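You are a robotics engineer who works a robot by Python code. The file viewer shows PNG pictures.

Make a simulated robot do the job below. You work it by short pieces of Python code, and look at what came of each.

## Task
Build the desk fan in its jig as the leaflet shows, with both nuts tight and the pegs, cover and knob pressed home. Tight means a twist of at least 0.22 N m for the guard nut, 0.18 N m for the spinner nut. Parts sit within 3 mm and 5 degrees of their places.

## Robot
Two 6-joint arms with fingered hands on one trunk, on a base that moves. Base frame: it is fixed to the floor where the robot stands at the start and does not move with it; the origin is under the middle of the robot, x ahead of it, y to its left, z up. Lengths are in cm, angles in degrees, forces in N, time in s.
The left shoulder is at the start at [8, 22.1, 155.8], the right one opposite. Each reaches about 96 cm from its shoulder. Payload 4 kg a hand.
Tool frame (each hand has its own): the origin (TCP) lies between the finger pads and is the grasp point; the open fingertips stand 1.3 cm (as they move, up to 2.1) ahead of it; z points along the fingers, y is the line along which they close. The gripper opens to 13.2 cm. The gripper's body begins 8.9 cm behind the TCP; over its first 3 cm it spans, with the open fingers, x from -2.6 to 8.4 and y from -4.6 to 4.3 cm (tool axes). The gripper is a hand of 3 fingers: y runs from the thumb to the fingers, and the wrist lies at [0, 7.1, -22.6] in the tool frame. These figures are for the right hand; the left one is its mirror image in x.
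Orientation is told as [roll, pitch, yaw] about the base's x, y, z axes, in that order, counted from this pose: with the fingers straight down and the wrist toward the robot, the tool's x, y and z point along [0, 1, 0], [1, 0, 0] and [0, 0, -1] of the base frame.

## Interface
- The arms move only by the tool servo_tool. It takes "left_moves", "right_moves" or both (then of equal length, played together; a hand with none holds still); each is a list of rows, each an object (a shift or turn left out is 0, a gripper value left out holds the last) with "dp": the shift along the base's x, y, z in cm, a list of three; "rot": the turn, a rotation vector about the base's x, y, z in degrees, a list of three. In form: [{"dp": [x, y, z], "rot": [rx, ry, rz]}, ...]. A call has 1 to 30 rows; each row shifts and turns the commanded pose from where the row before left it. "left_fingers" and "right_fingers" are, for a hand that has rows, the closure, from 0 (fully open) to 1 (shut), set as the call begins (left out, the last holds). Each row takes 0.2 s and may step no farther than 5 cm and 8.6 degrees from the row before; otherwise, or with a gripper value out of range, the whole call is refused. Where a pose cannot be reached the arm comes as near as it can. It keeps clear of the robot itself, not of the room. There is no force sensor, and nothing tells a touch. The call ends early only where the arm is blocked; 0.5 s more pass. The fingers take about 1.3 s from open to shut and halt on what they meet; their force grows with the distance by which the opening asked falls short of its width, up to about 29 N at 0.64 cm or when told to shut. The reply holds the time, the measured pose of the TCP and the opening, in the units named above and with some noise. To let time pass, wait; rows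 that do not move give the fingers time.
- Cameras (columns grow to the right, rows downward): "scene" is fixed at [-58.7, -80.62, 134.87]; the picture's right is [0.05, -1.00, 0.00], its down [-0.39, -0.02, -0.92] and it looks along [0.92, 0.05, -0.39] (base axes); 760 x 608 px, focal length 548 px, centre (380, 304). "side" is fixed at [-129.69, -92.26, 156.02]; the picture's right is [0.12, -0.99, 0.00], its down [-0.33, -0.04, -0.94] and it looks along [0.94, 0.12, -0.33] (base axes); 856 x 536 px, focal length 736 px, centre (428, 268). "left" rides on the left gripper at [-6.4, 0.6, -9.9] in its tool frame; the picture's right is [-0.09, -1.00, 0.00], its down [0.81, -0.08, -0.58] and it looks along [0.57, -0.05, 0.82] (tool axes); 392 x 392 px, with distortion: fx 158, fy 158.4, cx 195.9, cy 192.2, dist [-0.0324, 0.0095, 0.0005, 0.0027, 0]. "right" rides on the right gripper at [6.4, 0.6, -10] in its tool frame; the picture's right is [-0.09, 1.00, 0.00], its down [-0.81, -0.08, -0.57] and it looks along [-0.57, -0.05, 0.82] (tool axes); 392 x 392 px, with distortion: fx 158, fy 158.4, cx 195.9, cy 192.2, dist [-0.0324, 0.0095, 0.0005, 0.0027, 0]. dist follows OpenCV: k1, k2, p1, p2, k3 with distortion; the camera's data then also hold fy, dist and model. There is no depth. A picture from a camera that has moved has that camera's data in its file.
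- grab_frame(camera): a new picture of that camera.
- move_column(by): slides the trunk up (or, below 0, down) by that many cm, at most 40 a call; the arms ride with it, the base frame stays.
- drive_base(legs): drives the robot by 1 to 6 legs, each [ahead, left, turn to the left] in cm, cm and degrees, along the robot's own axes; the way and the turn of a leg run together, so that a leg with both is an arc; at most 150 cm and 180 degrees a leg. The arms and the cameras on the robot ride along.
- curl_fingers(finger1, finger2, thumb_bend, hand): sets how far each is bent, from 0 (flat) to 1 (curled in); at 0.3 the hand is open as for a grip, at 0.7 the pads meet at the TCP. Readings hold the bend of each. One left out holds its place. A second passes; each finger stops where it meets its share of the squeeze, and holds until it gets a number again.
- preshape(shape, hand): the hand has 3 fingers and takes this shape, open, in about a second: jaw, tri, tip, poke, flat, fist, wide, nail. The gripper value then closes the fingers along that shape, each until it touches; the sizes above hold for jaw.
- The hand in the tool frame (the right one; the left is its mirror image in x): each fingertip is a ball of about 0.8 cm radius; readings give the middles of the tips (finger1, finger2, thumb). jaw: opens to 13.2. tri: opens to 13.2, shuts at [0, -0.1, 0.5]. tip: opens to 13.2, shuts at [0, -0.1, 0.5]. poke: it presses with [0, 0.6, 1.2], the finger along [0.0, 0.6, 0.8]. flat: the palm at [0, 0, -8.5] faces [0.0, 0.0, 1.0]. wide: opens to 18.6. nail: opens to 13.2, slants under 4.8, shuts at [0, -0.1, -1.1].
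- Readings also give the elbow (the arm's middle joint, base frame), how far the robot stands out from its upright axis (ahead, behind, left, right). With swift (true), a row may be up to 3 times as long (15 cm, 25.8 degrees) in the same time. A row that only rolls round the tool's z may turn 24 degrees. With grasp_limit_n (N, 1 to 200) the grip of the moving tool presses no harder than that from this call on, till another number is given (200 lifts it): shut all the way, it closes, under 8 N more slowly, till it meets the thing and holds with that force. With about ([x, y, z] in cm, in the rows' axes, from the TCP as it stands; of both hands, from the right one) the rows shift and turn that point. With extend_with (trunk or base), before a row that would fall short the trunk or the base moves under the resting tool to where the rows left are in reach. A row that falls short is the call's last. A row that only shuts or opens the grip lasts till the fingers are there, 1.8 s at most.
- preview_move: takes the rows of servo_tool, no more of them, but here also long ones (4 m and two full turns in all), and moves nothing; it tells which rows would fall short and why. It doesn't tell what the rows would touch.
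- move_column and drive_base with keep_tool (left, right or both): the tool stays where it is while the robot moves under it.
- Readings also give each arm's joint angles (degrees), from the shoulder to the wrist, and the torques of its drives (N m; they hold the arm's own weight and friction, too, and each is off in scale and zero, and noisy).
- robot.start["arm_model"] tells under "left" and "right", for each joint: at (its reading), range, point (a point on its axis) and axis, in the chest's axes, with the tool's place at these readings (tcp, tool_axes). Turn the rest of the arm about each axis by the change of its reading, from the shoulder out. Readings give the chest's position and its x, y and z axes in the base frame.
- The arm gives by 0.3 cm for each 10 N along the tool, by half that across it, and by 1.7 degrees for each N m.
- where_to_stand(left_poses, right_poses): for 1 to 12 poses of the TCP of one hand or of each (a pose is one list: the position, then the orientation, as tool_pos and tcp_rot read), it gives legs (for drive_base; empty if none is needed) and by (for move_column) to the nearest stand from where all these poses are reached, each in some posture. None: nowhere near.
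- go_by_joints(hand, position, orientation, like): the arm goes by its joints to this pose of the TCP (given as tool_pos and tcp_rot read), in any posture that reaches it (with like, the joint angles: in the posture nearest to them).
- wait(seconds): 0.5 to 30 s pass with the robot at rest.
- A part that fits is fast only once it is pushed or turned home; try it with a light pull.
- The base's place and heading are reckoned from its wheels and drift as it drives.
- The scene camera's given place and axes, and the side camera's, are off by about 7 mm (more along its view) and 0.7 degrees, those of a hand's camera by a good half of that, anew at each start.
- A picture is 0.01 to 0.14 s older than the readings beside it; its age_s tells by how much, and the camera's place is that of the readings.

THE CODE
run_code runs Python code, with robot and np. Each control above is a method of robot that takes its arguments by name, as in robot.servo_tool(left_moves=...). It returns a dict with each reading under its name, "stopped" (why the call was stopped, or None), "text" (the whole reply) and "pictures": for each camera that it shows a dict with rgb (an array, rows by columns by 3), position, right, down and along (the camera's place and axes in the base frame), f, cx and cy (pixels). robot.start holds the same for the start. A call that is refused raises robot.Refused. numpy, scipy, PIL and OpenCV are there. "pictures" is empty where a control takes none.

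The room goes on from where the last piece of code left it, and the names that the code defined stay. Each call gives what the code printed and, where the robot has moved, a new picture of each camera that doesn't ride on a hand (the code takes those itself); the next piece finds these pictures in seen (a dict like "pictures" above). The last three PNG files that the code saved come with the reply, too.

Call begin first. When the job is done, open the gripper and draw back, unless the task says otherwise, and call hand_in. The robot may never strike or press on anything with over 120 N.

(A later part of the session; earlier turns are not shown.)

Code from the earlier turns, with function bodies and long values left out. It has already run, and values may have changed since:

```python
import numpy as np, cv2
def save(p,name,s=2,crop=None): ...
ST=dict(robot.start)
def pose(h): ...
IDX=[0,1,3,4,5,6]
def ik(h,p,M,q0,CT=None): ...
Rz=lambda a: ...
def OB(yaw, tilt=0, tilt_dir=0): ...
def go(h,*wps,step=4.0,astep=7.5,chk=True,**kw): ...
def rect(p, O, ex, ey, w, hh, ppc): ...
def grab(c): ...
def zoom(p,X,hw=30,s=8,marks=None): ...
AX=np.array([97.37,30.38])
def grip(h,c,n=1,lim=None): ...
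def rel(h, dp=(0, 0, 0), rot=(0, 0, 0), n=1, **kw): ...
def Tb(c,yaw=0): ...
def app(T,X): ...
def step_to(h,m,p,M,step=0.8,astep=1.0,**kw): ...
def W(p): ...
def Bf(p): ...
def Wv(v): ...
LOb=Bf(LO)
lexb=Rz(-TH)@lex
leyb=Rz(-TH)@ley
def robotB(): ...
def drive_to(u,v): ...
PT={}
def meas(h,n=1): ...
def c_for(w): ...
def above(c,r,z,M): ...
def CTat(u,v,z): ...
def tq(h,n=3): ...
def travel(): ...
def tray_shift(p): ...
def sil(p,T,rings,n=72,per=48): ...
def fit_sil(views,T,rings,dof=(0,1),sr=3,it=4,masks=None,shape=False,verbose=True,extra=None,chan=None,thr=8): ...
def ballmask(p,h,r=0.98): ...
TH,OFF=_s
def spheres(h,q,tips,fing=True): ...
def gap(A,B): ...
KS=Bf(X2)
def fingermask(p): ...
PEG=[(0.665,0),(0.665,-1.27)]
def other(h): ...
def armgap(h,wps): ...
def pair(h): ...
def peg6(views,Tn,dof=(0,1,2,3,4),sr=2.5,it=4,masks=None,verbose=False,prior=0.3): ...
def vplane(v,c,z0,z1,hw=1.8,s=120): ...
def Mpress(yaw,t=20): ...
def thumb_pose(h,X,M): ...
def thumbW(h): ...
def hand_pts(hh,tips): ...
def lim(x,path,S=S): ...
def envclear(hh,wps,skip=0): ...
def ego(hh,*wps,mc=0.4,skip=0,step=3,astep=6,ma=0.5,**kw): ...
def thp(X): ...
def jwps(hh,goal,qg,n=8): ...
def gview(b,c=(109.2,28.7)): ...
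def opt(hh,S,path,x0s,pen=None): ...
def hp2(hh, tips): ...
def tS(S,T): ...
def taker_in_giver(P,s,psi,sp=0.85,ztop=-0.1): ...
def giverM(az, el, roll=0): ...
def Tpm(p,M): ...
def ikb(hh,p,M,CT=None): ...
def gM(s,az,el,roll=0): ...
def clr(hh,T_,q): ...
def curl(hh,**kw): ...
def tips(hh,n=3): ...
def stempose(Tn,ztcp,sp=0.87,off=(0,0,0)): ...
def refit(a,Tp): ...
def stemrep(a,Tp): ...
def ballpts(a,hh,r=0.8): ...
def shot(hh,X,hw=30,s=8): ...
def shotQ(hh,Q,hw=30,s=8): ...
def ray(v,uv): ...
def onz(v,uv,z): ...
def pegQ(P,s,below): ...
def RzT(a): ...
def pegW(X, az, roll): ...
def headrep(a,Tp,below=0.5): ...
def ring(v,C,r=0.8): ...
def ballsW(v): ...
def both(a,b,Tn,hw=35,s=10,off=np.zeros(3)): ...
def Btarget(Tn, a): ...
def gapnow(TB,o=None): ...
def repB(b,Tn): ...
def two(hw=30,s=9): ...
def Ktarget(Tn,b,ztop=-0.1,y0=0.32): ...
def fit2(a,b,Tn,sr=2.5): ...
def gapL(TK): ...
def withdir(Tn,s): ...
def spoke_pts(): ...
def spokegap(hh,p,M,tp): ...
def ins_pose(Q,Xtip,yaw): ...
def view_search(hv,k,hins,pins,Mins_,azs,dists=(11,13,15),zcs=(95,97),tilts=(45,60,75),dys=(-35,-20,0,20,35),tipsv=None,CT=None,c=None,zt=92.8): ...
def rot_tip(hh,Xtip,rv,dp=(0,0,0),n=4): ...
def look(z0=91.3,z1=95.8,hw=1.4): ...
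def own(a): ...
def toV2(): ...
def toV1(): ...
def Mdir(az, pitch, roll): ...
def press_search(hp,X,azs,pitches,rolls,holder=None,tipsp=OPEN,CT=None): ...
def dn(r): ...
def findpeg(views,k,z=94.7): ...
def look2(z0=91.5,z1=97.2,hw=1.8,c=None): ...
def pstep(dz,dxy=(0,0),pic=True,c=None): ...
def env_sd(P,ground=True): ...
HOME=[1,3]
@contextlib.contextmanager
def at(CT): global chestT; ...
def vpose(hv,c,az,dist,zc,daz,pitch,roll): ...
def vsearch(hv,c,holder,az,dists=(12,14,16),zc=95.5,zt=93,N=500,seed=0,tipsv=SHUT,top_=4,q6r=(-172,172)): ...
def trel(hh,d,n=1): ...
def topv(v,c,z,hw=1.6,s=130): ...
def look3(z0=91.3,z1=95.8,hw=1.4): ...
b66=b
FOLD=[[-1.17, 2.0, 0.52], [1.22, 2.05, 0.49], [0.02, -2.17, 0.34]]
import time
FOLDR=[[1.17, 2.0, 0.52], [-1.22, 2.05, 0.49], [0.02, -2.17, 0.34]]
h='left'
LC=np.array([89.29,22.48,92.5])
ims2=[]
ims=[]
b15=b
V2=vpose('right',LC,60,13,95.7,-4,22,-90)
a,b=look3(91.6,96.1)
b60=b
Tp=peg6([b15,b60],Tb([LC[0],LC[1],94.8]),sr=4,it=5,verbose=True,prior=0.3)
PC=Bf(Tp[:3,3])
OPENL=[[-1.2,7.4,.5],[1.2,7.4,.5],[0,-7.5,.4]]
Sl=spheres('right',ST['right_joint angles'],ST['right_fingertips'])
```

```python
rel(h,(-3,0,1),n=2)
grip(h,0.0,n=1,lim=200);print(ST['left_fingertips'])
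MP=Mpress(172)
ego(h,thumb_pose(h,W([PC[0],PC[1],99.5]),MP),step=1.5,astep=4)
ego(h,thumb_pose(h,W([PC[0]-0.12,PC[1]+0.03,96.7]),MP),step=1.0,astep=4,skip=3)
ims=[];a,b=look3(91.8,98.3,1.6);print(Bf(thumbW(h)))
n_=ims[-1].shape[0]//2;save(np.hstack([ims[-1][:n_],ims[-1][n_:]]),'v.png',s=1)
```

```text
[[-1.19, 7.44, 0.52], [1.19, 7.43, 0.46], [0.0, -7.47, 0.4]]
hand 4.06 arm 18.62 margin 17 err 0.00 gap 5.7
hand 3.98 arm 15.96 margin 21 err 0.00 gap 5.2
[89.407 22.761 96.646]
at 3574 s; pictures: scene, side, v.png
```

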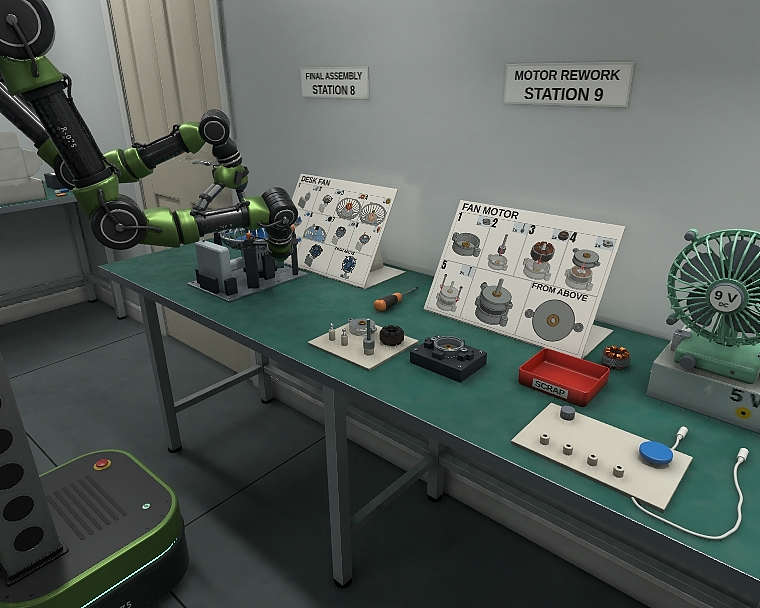

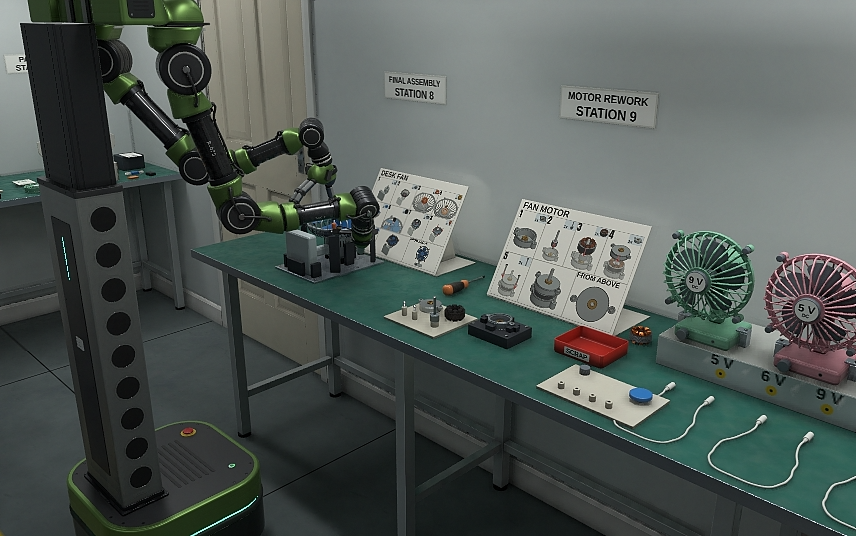

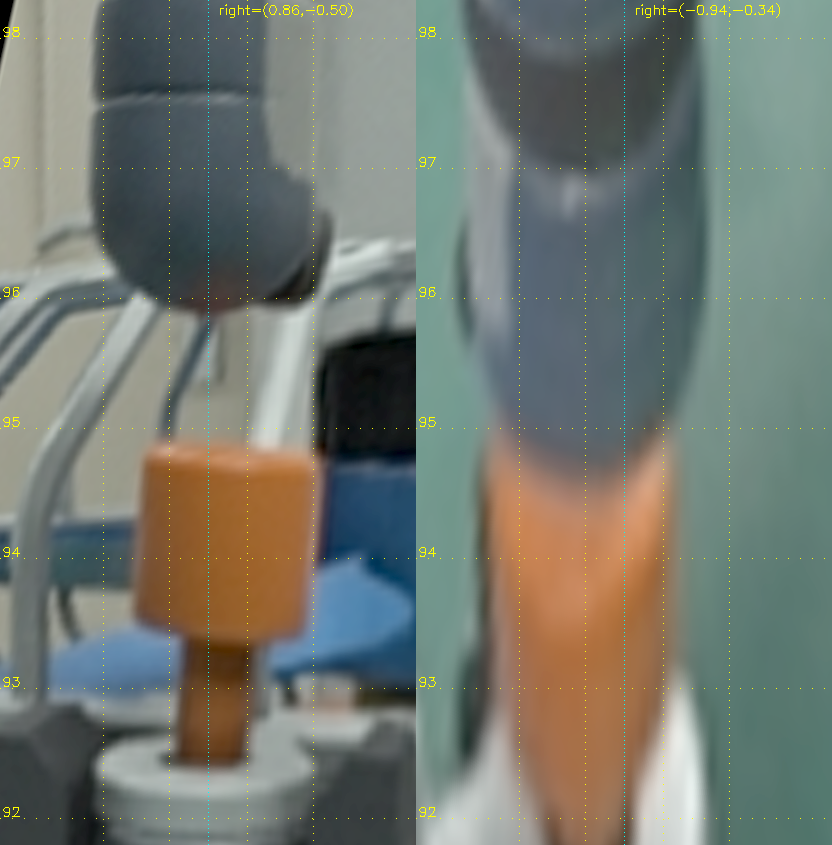

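```python
ims=[]
rel(h,(0.06,-0.11,-0.9),n=4);t0=tq(h,3)
for dz,dxy in ((-0.15,(0,0)),(-0.12,(-0.04,0.01)),(-0.12,(-0.08,0.03)),(-0.12,(-0.07,0.02))):
    w_=pstep(dz,dxy,c=LC)
    if w_[2]>7: break
save(np.hstack(ims),'v.png',s=1)
```

```text
[ 0.44 -0.28  0.11 -0.05] [89.39 22.62 95.52]
[ 0.52  0.03  0.63 -0.05] [89.41 22.57 95.47]
[ 0.93 -0.04  2.33 -0.01] [89.28 22.51 95.58]
[ 1.48 -0.07  3.28 -0.04] [89.03 22.6  95.41]
at 3584 s; pictures: scene, side, v.png
```

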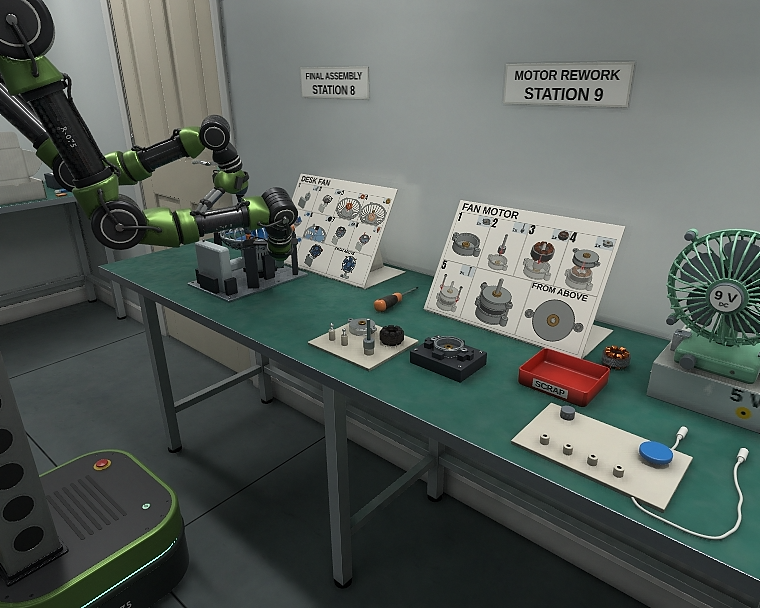

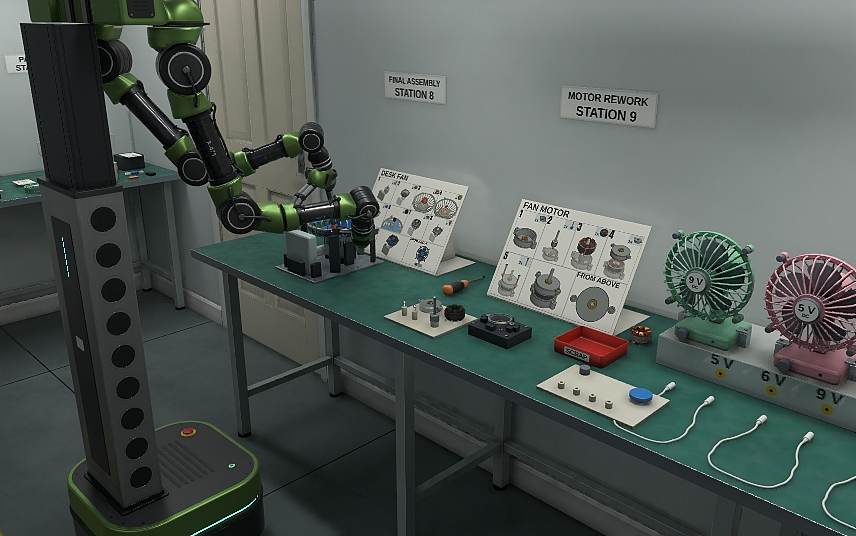

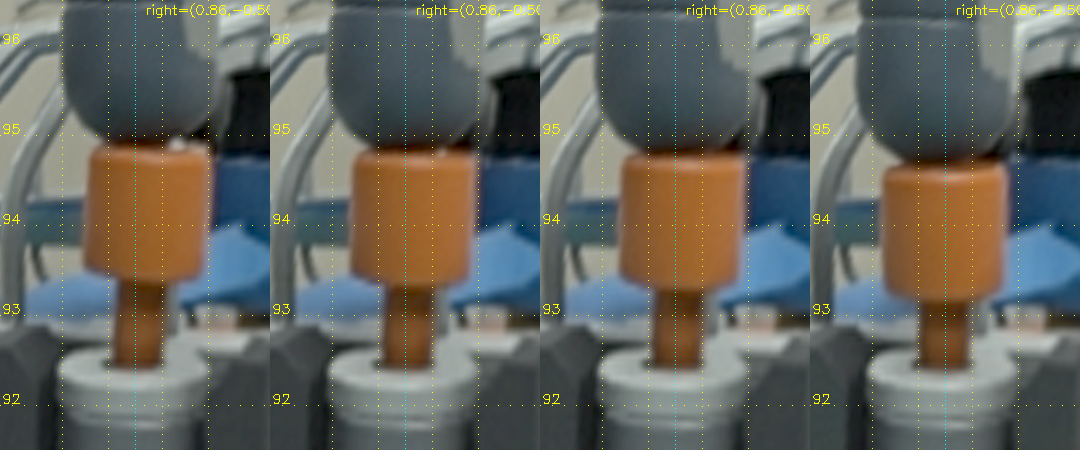

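```python
ims=[]
for dz,dxy in ((-0.15,(-0.02,0)),(-0.15,(-0.02,0)),(-0.15,(-0.02,0)),(-0.15,(-0.02,0))):
    w_=pstep(dz,dxy,c=LC)
    if w_[2]>12: break
a=grab(h)
save(np.hstack(ims+[vplane(a,LC,91.5,96.5,hw=1.5,s=90)]),'v.png',s=1)
```

```text
[ 1.39 -0.16  2.5  -0.05] [89.25 22.71 95.31]
[ 1.64 -0.65  3.64 -0.03] [89.24 22.83 95.21]
[ 2.1  -0.21  4.51 -0.04] [89.26 22.72 95.16]
[ 2.97 -0.02  6.45 -0.  ] [89.27 22.63 95.  ]
at 3591 s; pictures: scene, side, v.png
```

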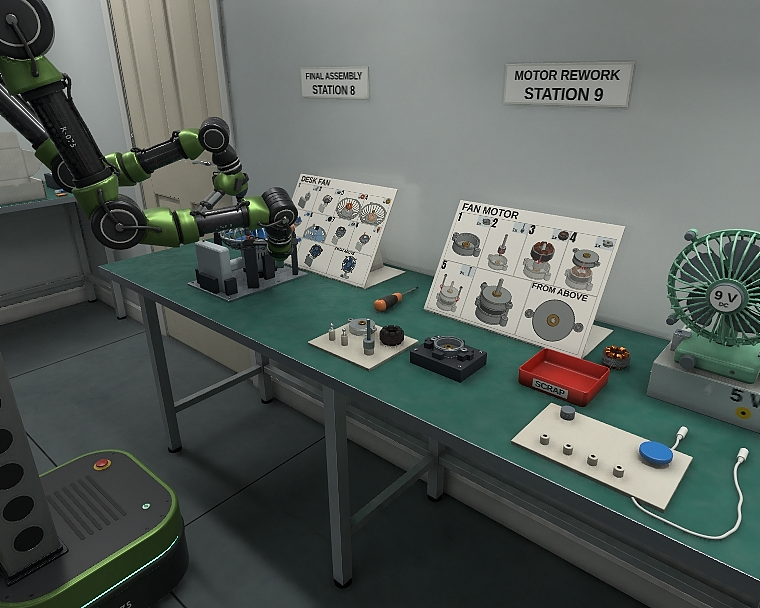

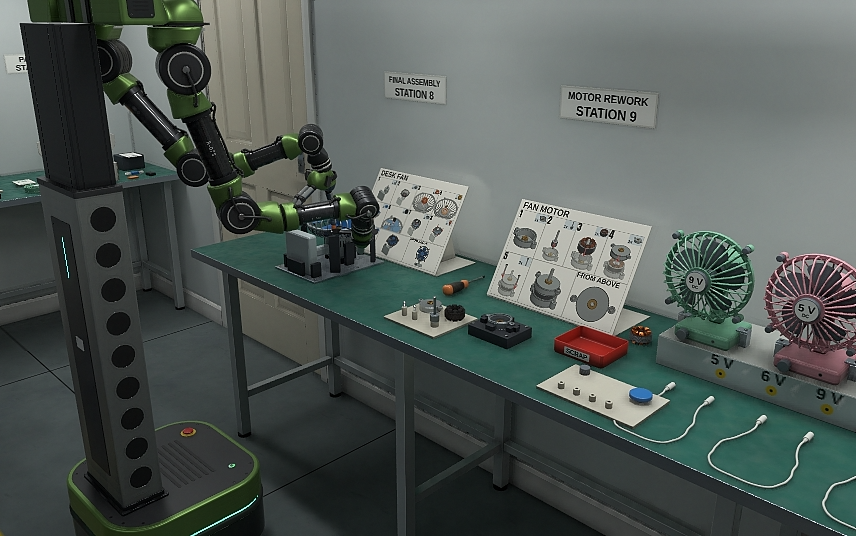

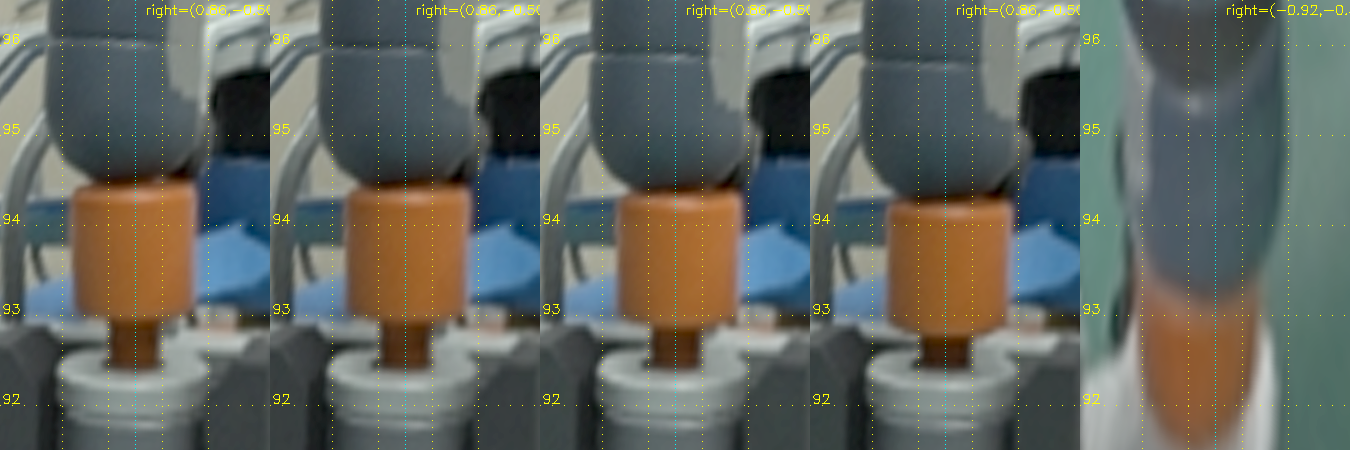

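```python
ims=[]
for i in range(10):
    w_=pstep(-0.2,(-0.02,0),c=LC)
    if w_[2]>19: break
ims=ims[-7::2]
rel(h,(0.15,0,1.2),n=4);rel(h,(0,0,2.5),n=3)
a,b=pair(h);ims.append(vplane(b,LC,91.5,96.5,hw=1.5,s=90))
Tp=peg6([a,b],Tb([LC[0],LC[1],93.75]),sr=4,it=5,masks=[ballmask(v,v['h'],0.9) for v in (a,b)],verbose=True,prior=0.5);print(Bf(Tp[:3,3]))
save(np.hstack(ims),'v.png',s=1)
```

```text
[ 3.58 -0.23  8.51 -0.08] [89.24 22.59 94.89]
[ 3.59  0.33  6.4  -0.02] [89.11 22.6  94.45]
[ 0.46 -0.94  5.53 -0.09] [89.22 22.61 94.3 ]
[ 1.   -0.65  8.84 -0.11] [89.03 22.59 94.08]
[ 1.49 -0.11 11.01 -0.04] [89.11 22.53 94.16]
[ 1.66 -0.45 14.31 -0.01] [89.18 22.5  94.21]
[ 1.87 -0.24 16.37 -0.06] [89.32 22.57 93.96]
[ 2.78 -0.38 15.66 -0.01] [89.13 22.55 93.9 ]
[ 3.03  0.62 19.36 -0.06] [89.26 22.57 94.13]
peg head centre [89.41 22.65 93.23] stem az -177.8 el -82.7 n 75 med 0.27
[89.494 22.652 93.861]
at 3609 s; pictures: scene, side, v.png
```

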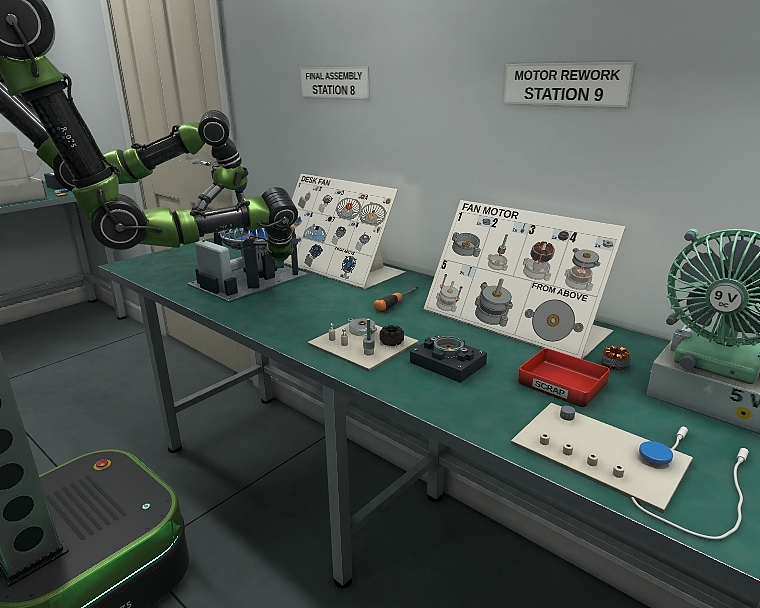

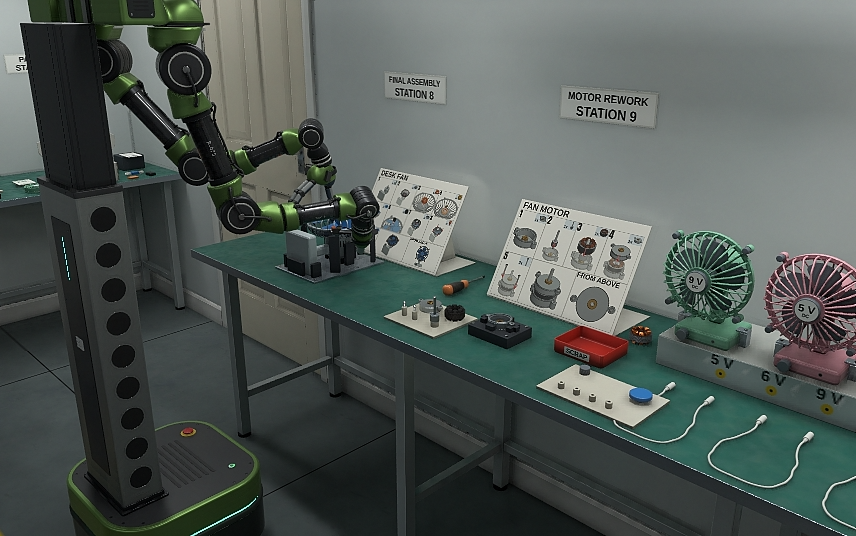

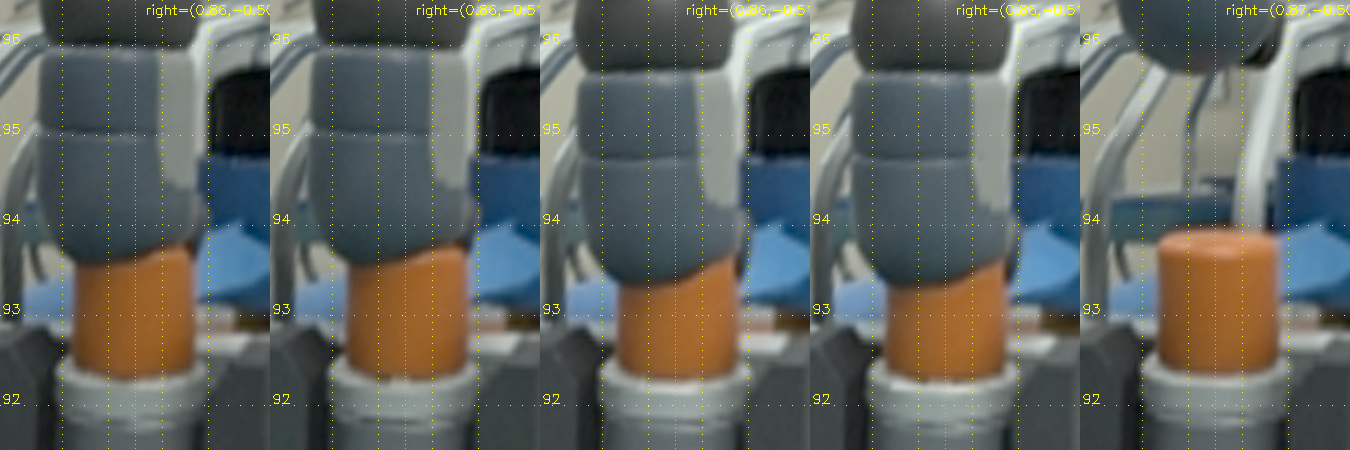

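```python
HOME.append(2)
ego('left',(W([84,34,106]),OB(-175)),(W([88,52,105]),OB(-140)),step=2.5,astep=5,skip=3)
p,M=pose('right');ego('right',(p+Wv([-3,-7,3]),M),step=2)
goal=(W([90,6,102]),OB(125));wp=jwps('right',goal,ikb('right',*goal)[0],8);ego('right',*wp)
grip('right',0,n=1)
print(LOb,lexb,leyb)
ego('right',(W([101,12,100]),OB(110)))
b=meas('right');save(b,'b.png',s=2.5)
```

```text
hand 4.02 arm 17.56 margin 13 err 0.00 gap 7.9
hand 5.10 arm 17.78 margin 18 err 0.00 gap 33.0
hand 9.29 arm 19.50 margin 19 err 0.00 gap 25.4
[124.802  39.707 103.897] [-0.016 -0.994  0.007] [-0.486  0.008 -0.845]
hand 4.24 arm 17.26 margin 21 err 0.00 gap 20.7
at 3622 s; pictures: scene, side, b.png
```

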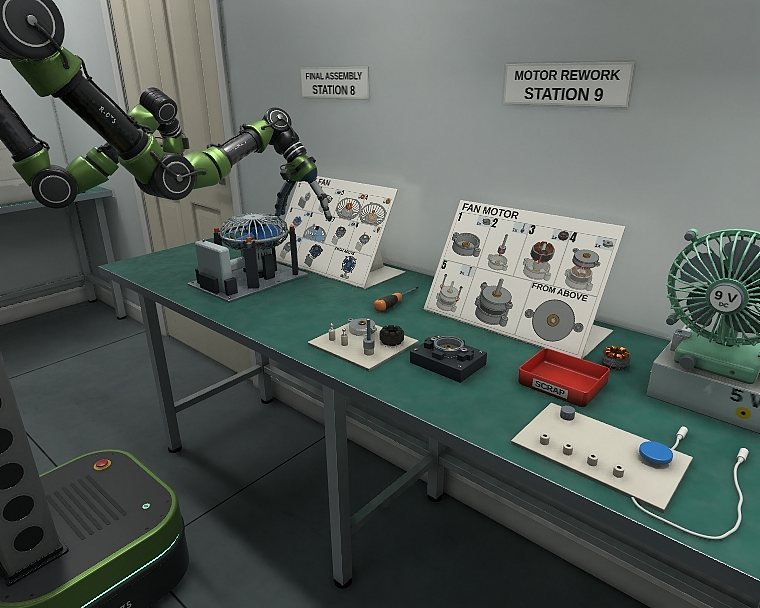

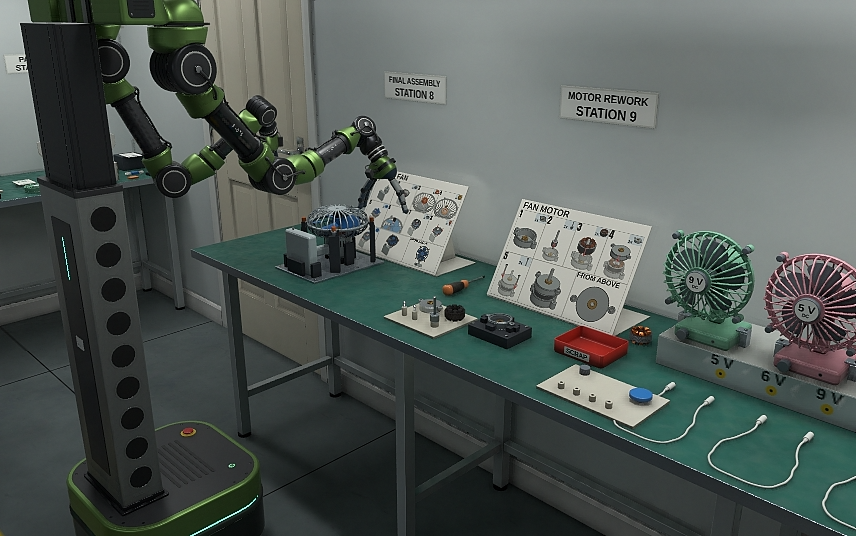

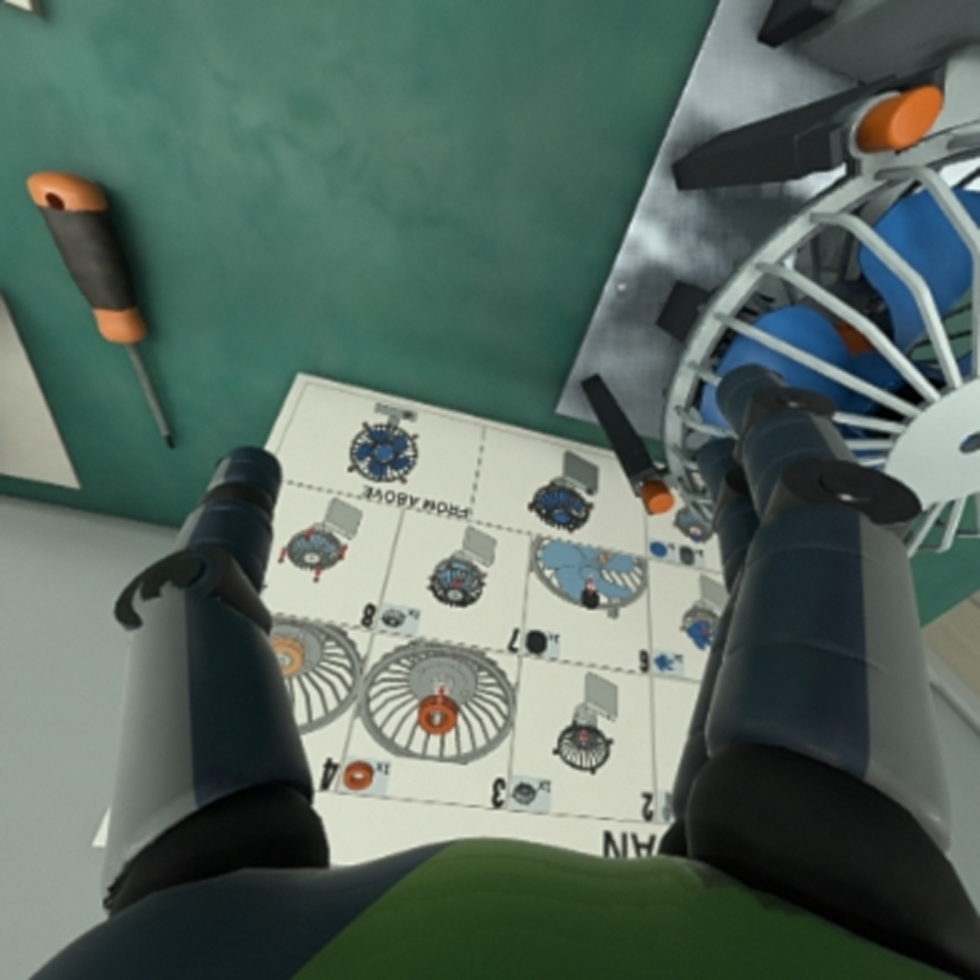

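```python
im1=rect(b,W(LOb+18*leyb+10*lexb),Wv(lexb),Wv(leyb),32,13,40)
im2=rect(b66,W(LOb+18*leyb-3*lexb),Wv(lexb),Wv(leyb),32,13,40)
save(np.vstack([im1,im2]),'l.png',s=1)
```

```text
at 3622 s; pictures: l.png
```

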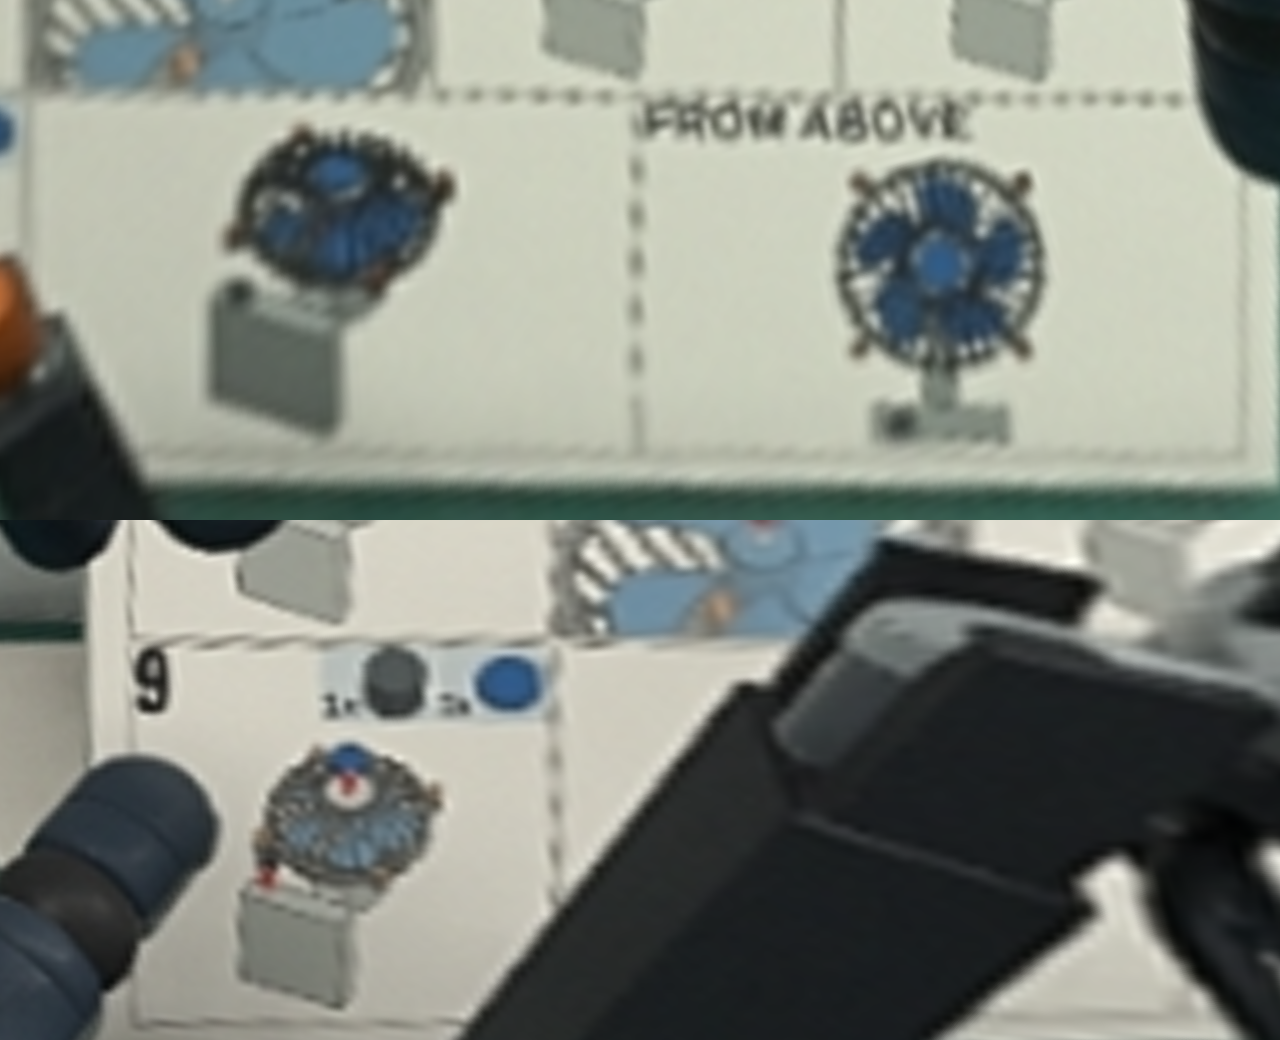

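```python
print(KS,robotB())
KC=np.array([KS[0],KS[1],92.3]);CC=np.array([AX[0]-0.1,AX[1]-0.15,97.0])
for st in [(33,39,144),(28,36,144)]:
  with at(CTat(*st)):
    for hh,yw in (('left',-150),('right',140)):
        pI,MI=W([KS[0],KS[1],93.4]),OB(yw);q,e,m=ikb(hh,pI,MI);print(st,hh,q[IDX].round(0),round(e,2),round(m))
        for az in ((20,60,90) if hh=='left' else (-20,-60,-90)):
            for r in vsearch(other(hh),KC,(hh,pI,MI),az,dists=(11,13,15),zc=93.2,zt=92.6,N=500,tipsv=FOLDR if hh=='left' else FOLD,top_=1): print('   ',r)
```

```text
[82.63  34.278 92.602] (array([33.056, 38.744]), np.float64(-0.23744551567605754))
(33, 39, 144) left [ -40.   15.   93.  -37.  -92. -116.] 0.0 23
    (-5.28, (60, 15, 93.2, 1, 4, 76), 2.8, 3.1, 6.0, 13, [-6.0, -118.0], [12.0, -11.0, 72.0, 123.0, -102.0, 45.0])
(33, 39, 144) right [ -31.    8.  102.  -37.  -94. -117.] 0.0 21
    (-3.64, (-20, 15, 93.2, -7, 15, 70), 3.4, 3.9, 20.0, 36, [50.0, -116.0], [-62.0, -13.0, 85.0, -128.0, -63.0, -33.0])
    (-5.55, (-90, 15, 93.2, -7, 15, 70), 3.3, 2.0, 9.0, 21, [50.0, -116.0], [3.0, -0.0, 72.0, 113.0, -94.0, 93.0])
(28, 36, 144) left [ -34.   18.   89.  -35.  -87. -121.] 0.0 28
    (-4.89, (60, 15, 93.2, 1, 4, 76), 2.8, 3.1, 6.0, 19, [-6.0, -118.0], [4.0, -4.0, 65.0, 127.0, -96.0, 42.0])
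(28, 36, 144) right [ -31.   17.   91.  -37.  -92. -116.] 0.0 23
    (-3.78, (-20, 15, 93.2, -11, 20, 61), 3.2, 3.4, 20.0, 37, [72.0, -109.0], [-49.0, -15.0, 91.0, -127.0, -47.0, -25.0])
    (-5.83, (-90, 15, 93.2, -7, 15, 70), 3.3, 2.0, 9.0, 17, [50.0, -116.0], [7.0, 9.0, 61.0, 111.0, -98.0, 93.0])
at 3622 s; pictures: none, as the robot has not moved
```

```python
t_=time.time()
for st in [(28,36,144)]:
  with at(CTat(*st)):
    for hh,yw in (('left',-150),('right',140)):
        pI,MI=W([KS[0],KS[1],93.4]),OB(yw);print(hh)
        for az in ((-10,10,30,50) if hh=='left' else (-100,-80,-60,-40)):
            for r in vsearch(other(hh),KC,(hh,pI,MI),az,dists=(12,14,16,18),zc=94.0,zt=92.6,N=2000,tipsv=FOLDR if hh=='left' else FOLD,top_=2,seed=1): print('   ',r)
print(time.time()-t_)
```

```text
left
    (-4.8, (-10, 18, 94.0, 25, 31, -70), 4.3, 4.6, 20.0, 38, [109.0, -62.0], [-31.0, -18.0, 109.0, 7.0, -67.0, 28.0])
    (-4.8, (-10, 18, 94.0, 1, 1, -38), 4.3, 5.0, 20.0, 34, [-4.0, -99.0], [-48.0, -19.0, 91.0, -70.0, -23.0, 138.0])
    (-4.51, (10, 16, 94.0, 2, 5, 109), 3.1, 3.2, 20.0, 30, [-4.0, -120.0], [-53.0, -10.0, 80.0, -134.0, -75.0, -31.0])
    (-4.67, (10, 16, 94.0, 1, 8, 107), 2.9, 3.1, 20.0, 32, [-11.0, -112.0], [-54.0, -10.0, 81.0, -132.0, -73.0, -35.0])
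    (-4.7, (30, 16, 94.0, -21, 42, 75), 2.9, 3.4, 20.0, 45, [-127.0, -46.0], [-39.0, -21.0, 99.0, -113.0, -22.0, -75.0])
    (-4.8, (30, 16, 94.0, 5, 4, 30), 2.8, 4.7, 20.0, 39, [15.0, -122.0], [-7.0, -12.0, 73.0, 117.0, -76.0, -10.0])
    (-4.09, (50, 14, 94.0, 6, 0, 69), 2.9, 3.1, 20.0, 21, [25.0, -132.0], [-2.0, -6.0, 65.0, 131.0, -94.0, 28.0])
    (-4.39, (50, 14, 94.0, -14, 34, 72), 2.0, 2.7, 20.0, 48, [-102.0, -78.0], [-10.0, -18.0, 93.0, 115.0, -43.0, 47.0])
right
    (-6.04, (-100, 18, 94.0, 5, 52, 71), 3.0, 4.2, 14.3, 26, [129.0, -16.0], [7.0, 8.0, 77.0, 77.0, -89.0, 98.0])
    (-6.28, (-100, 18, 94.0, 46, 40, 120), 2.5, 4.9, 11.1, 36, [134.0, 14.0], [7.0, 5.0, 70.0, 89.0, -79.0, 54.0])
    (-4.35, (-80, 14, 94.0, 2, 38, 83), 2.6, 2.1, 11.5, 38, [104.0, -75.0], [3.0, -4.0, 84.0, 94.0, -77.0, 85.0])
    (-4.9, (-80, 16, 94.0, 0, 44, 75), 2.7, 2.9, 13.0, 41, [121.0, -56.0], [4.0, -5.0, 89.0, 86.0, -74.0, 96.0])
    (-4.09, (-60, 14, 94.0, 1, 12, 94), 2.6, 2.3, 9.4, 33, [20.0, -107.0], [-7.0, -9.0, 76.0, 131.0, -74.0, 48.0])
    (-4.37, (-60, 14, 94.0, 6, 24, 94), 2.3, 2.0, 11.0, 42, [58.0, -86.0], [-8.0, -13.0, 85.0, 122.0, -59.0, 53.0])
    (-4.48, (-40, 16, 94.0, 6, 5, -120), 3.1, 5.0, 9.9, 54, [12.0, -134.0], [1.0, -11.0, 93.0, 50.0, -61.0, -38.0])
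    (-5.0, (-40, 18, 94.0, 2, 13, -85), 3.8, 4.1, 15.0, 41, [-30.0, -121.0], [-3.0, -15.0, 106.0, 21.0, -60.0, -43.0])
32.45622444152832
at 3622 s; pictures: none, as the robot has not moved
```

```python
travel()
drive_to(34,-76)
go('right',(W([84,-80,93]),OB(110)))
m=meas('right');DT=tray_shift(m);save(m,'a.png',s=2)
```

```text
(array([ 34.237, -76.573]), np.float64(-1.2374455156760575))
tray shift [ 0.751 -0.536  0.   ] 0.83
at 3635 s; pictures: scene, side, a.png
```

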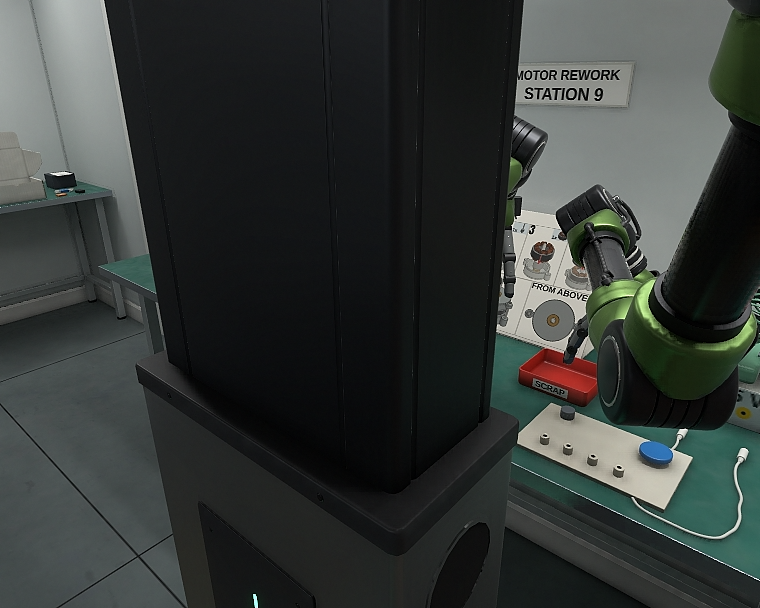

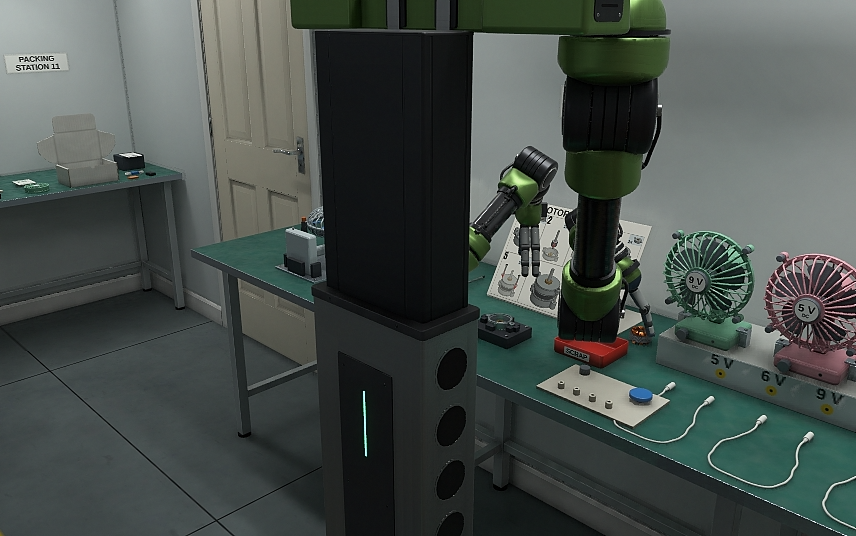

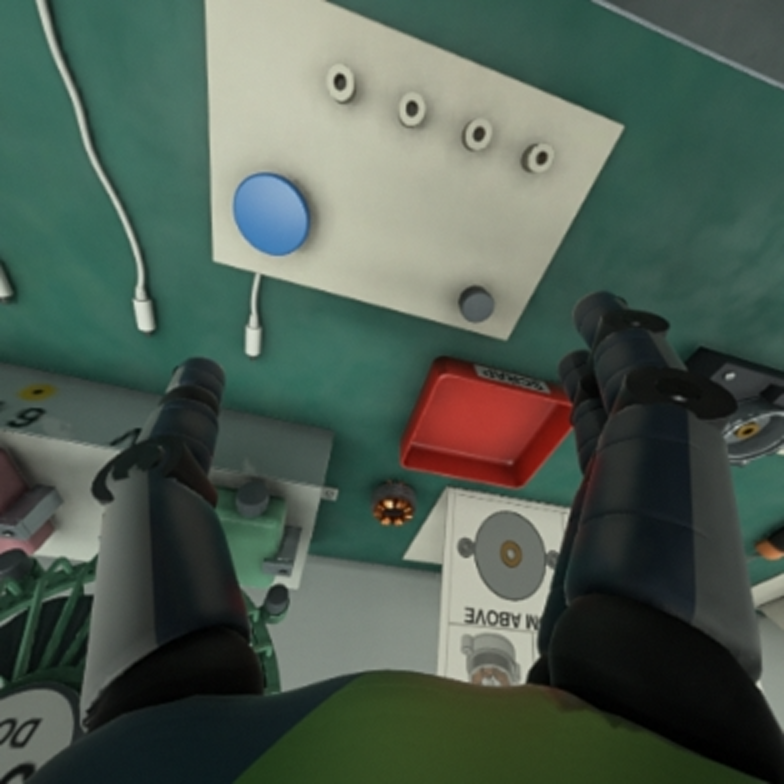

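```python
h='right';c=PT['knob'][:3]+DT;M=OB(140)
grip(h,c_for(4.6))
wp=[(above(c,1.19,88,M),M)];print(armgap(h,wp));go(h,*wp,step=3)
v1=meas(h);KN=np.array([[1.19,0],[1.19,-1.5]])
print(PEG)
Tk=fit_sil([v1],Tb(c),KN,sr=5,masks=[fingermask(v1)]);c=Bf(Tk[:3,3])
step_to(h,v1,above(c,1.19,83.5,M),M,step=1.5);v2=meas(h)
Tk,KN2=fit_sil([m,v1,v2],Tk,KN,dof=(0,1,2),sr=3,shape=True,masks=[None,fingermask(v1),fingermask(v2)]);print(Bf(Tk[:3,3]))
save(np.hstack([zoom(v,Tk[:3,3],hw=30,s=10,marks=app(Tk,sil(v,Tk,KN2))) for v in (v1,v2)]),'a.png',s=1)
```

```text
-0.36122355845499676
[(0.665, 0), (0.665, -1.27)]
sil (array([ 85.3 , -73.09,  80.44]), array([ 0.,  0., -0.]))  n 10 med 0.07
sil (array([ 85.16, -73.18,  80.91]), array([ 0.,  0., -0.])) [[1.21, 0.0], [1.21, -1.26]] n 72 med 0.1
[ 85.155 -73.184  80.907]
at 3640 s; pictures: scene, side, a.png
```

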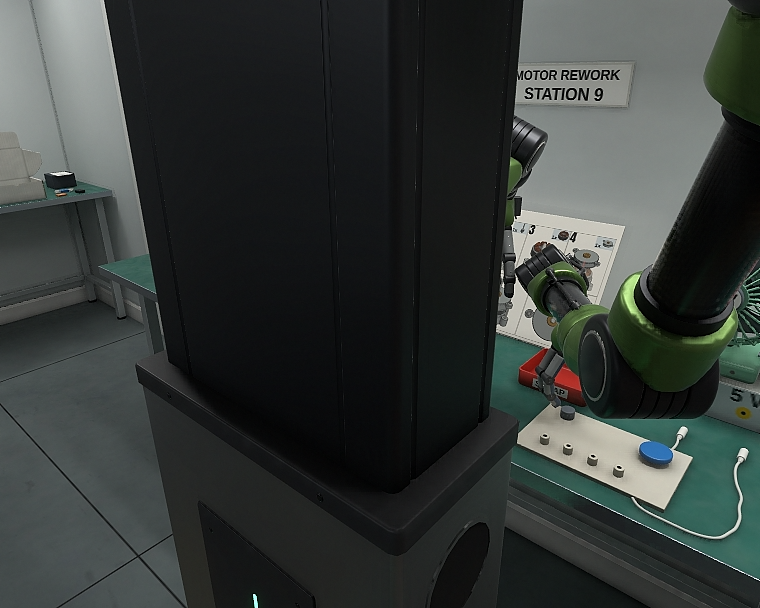

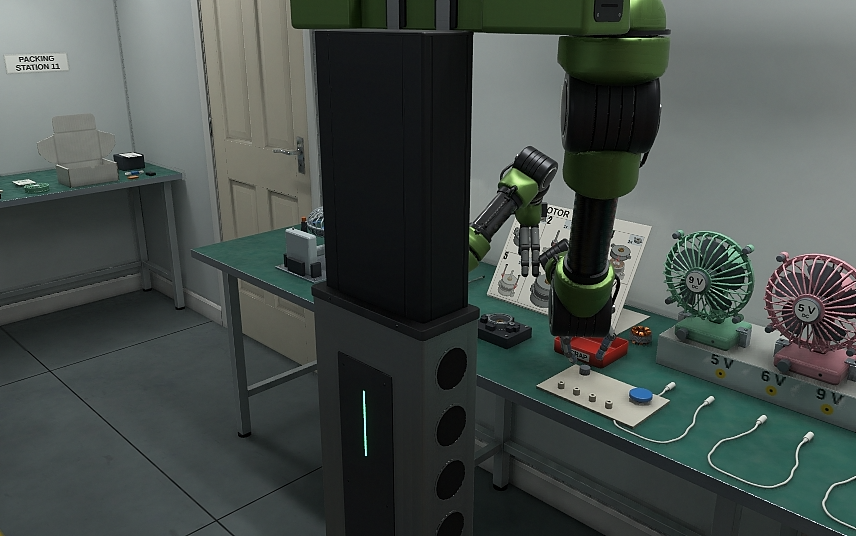

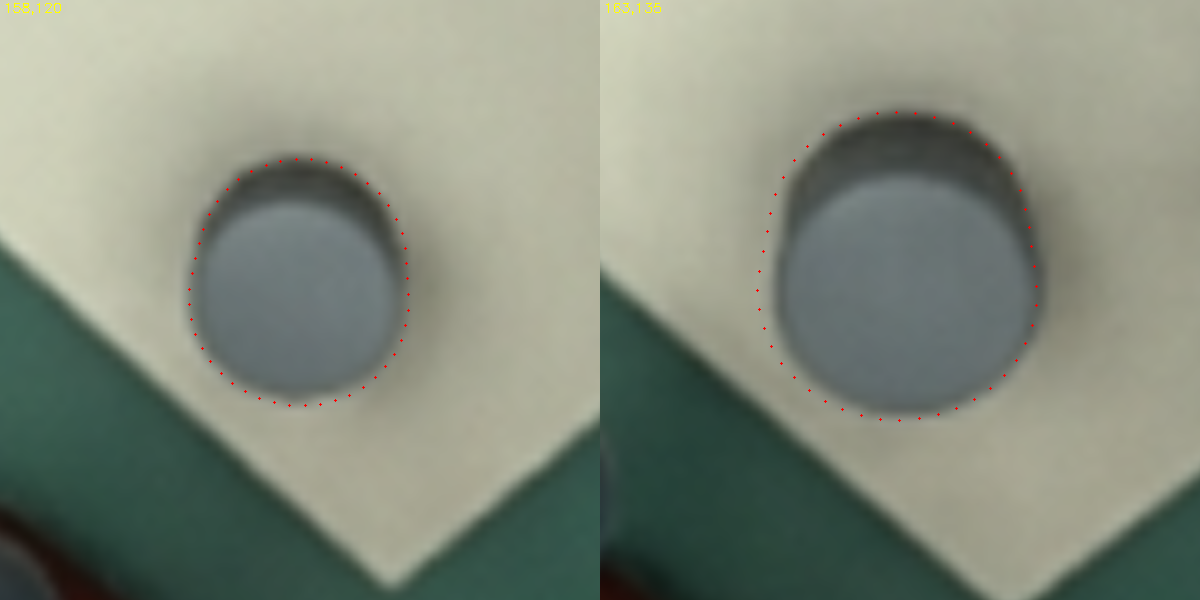

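```python
Sl=spheres('left',ST['left_joint angles'],ST['left_fingertips']);print('gap now',gap(Sl,spheres('right',ST['right_joint angles'],ST['right_fingertips'])))
p,M_=pose('left');wp=[(p+Wv([0,12,0]),M_)];print(armgap('left',wp));go('left',*wp)
vs=[v1,v2]
M=OB(140)
for d in ((3.5,0,1.0),(-3.5,0,1.0)):
    go(h,(above(c,1.19,84.5,M)+M@np.array([d[0],0,0]),M),step=2);vs.append(meas(h))
go(h,(above(c,1.19,83.5,M),M),step=2);vs.append(meas(h))
Tk,KN2=fit_sil(vs,Tb([85.25,-73.1,80.5]),KN,dof=(0,1,2),sr=4,it=6,shape=True,masks=[fingermask(v) for v in vs]);print(Bf(Tk[:3,3]))
save(np.hstack([zoom(v,Tk[:3,3],hw=25,s=8,marks=app(Tk,sil(v,Tk,KN2))) for v in vs[1:]]),'a.png',s=1)
```

```text
gap now -0.8773834405518066
1.2129721189753369
sil (array([ 85.26, -73.02,  80.37]), array([ 0.,  0., -0.])) [[1.23, 0.0], [1.23, -1.26]] n 71 med 0.13
[ 85.257 -73.023  80.371]
at 3647 s; pictures: scene, side, a.png
```

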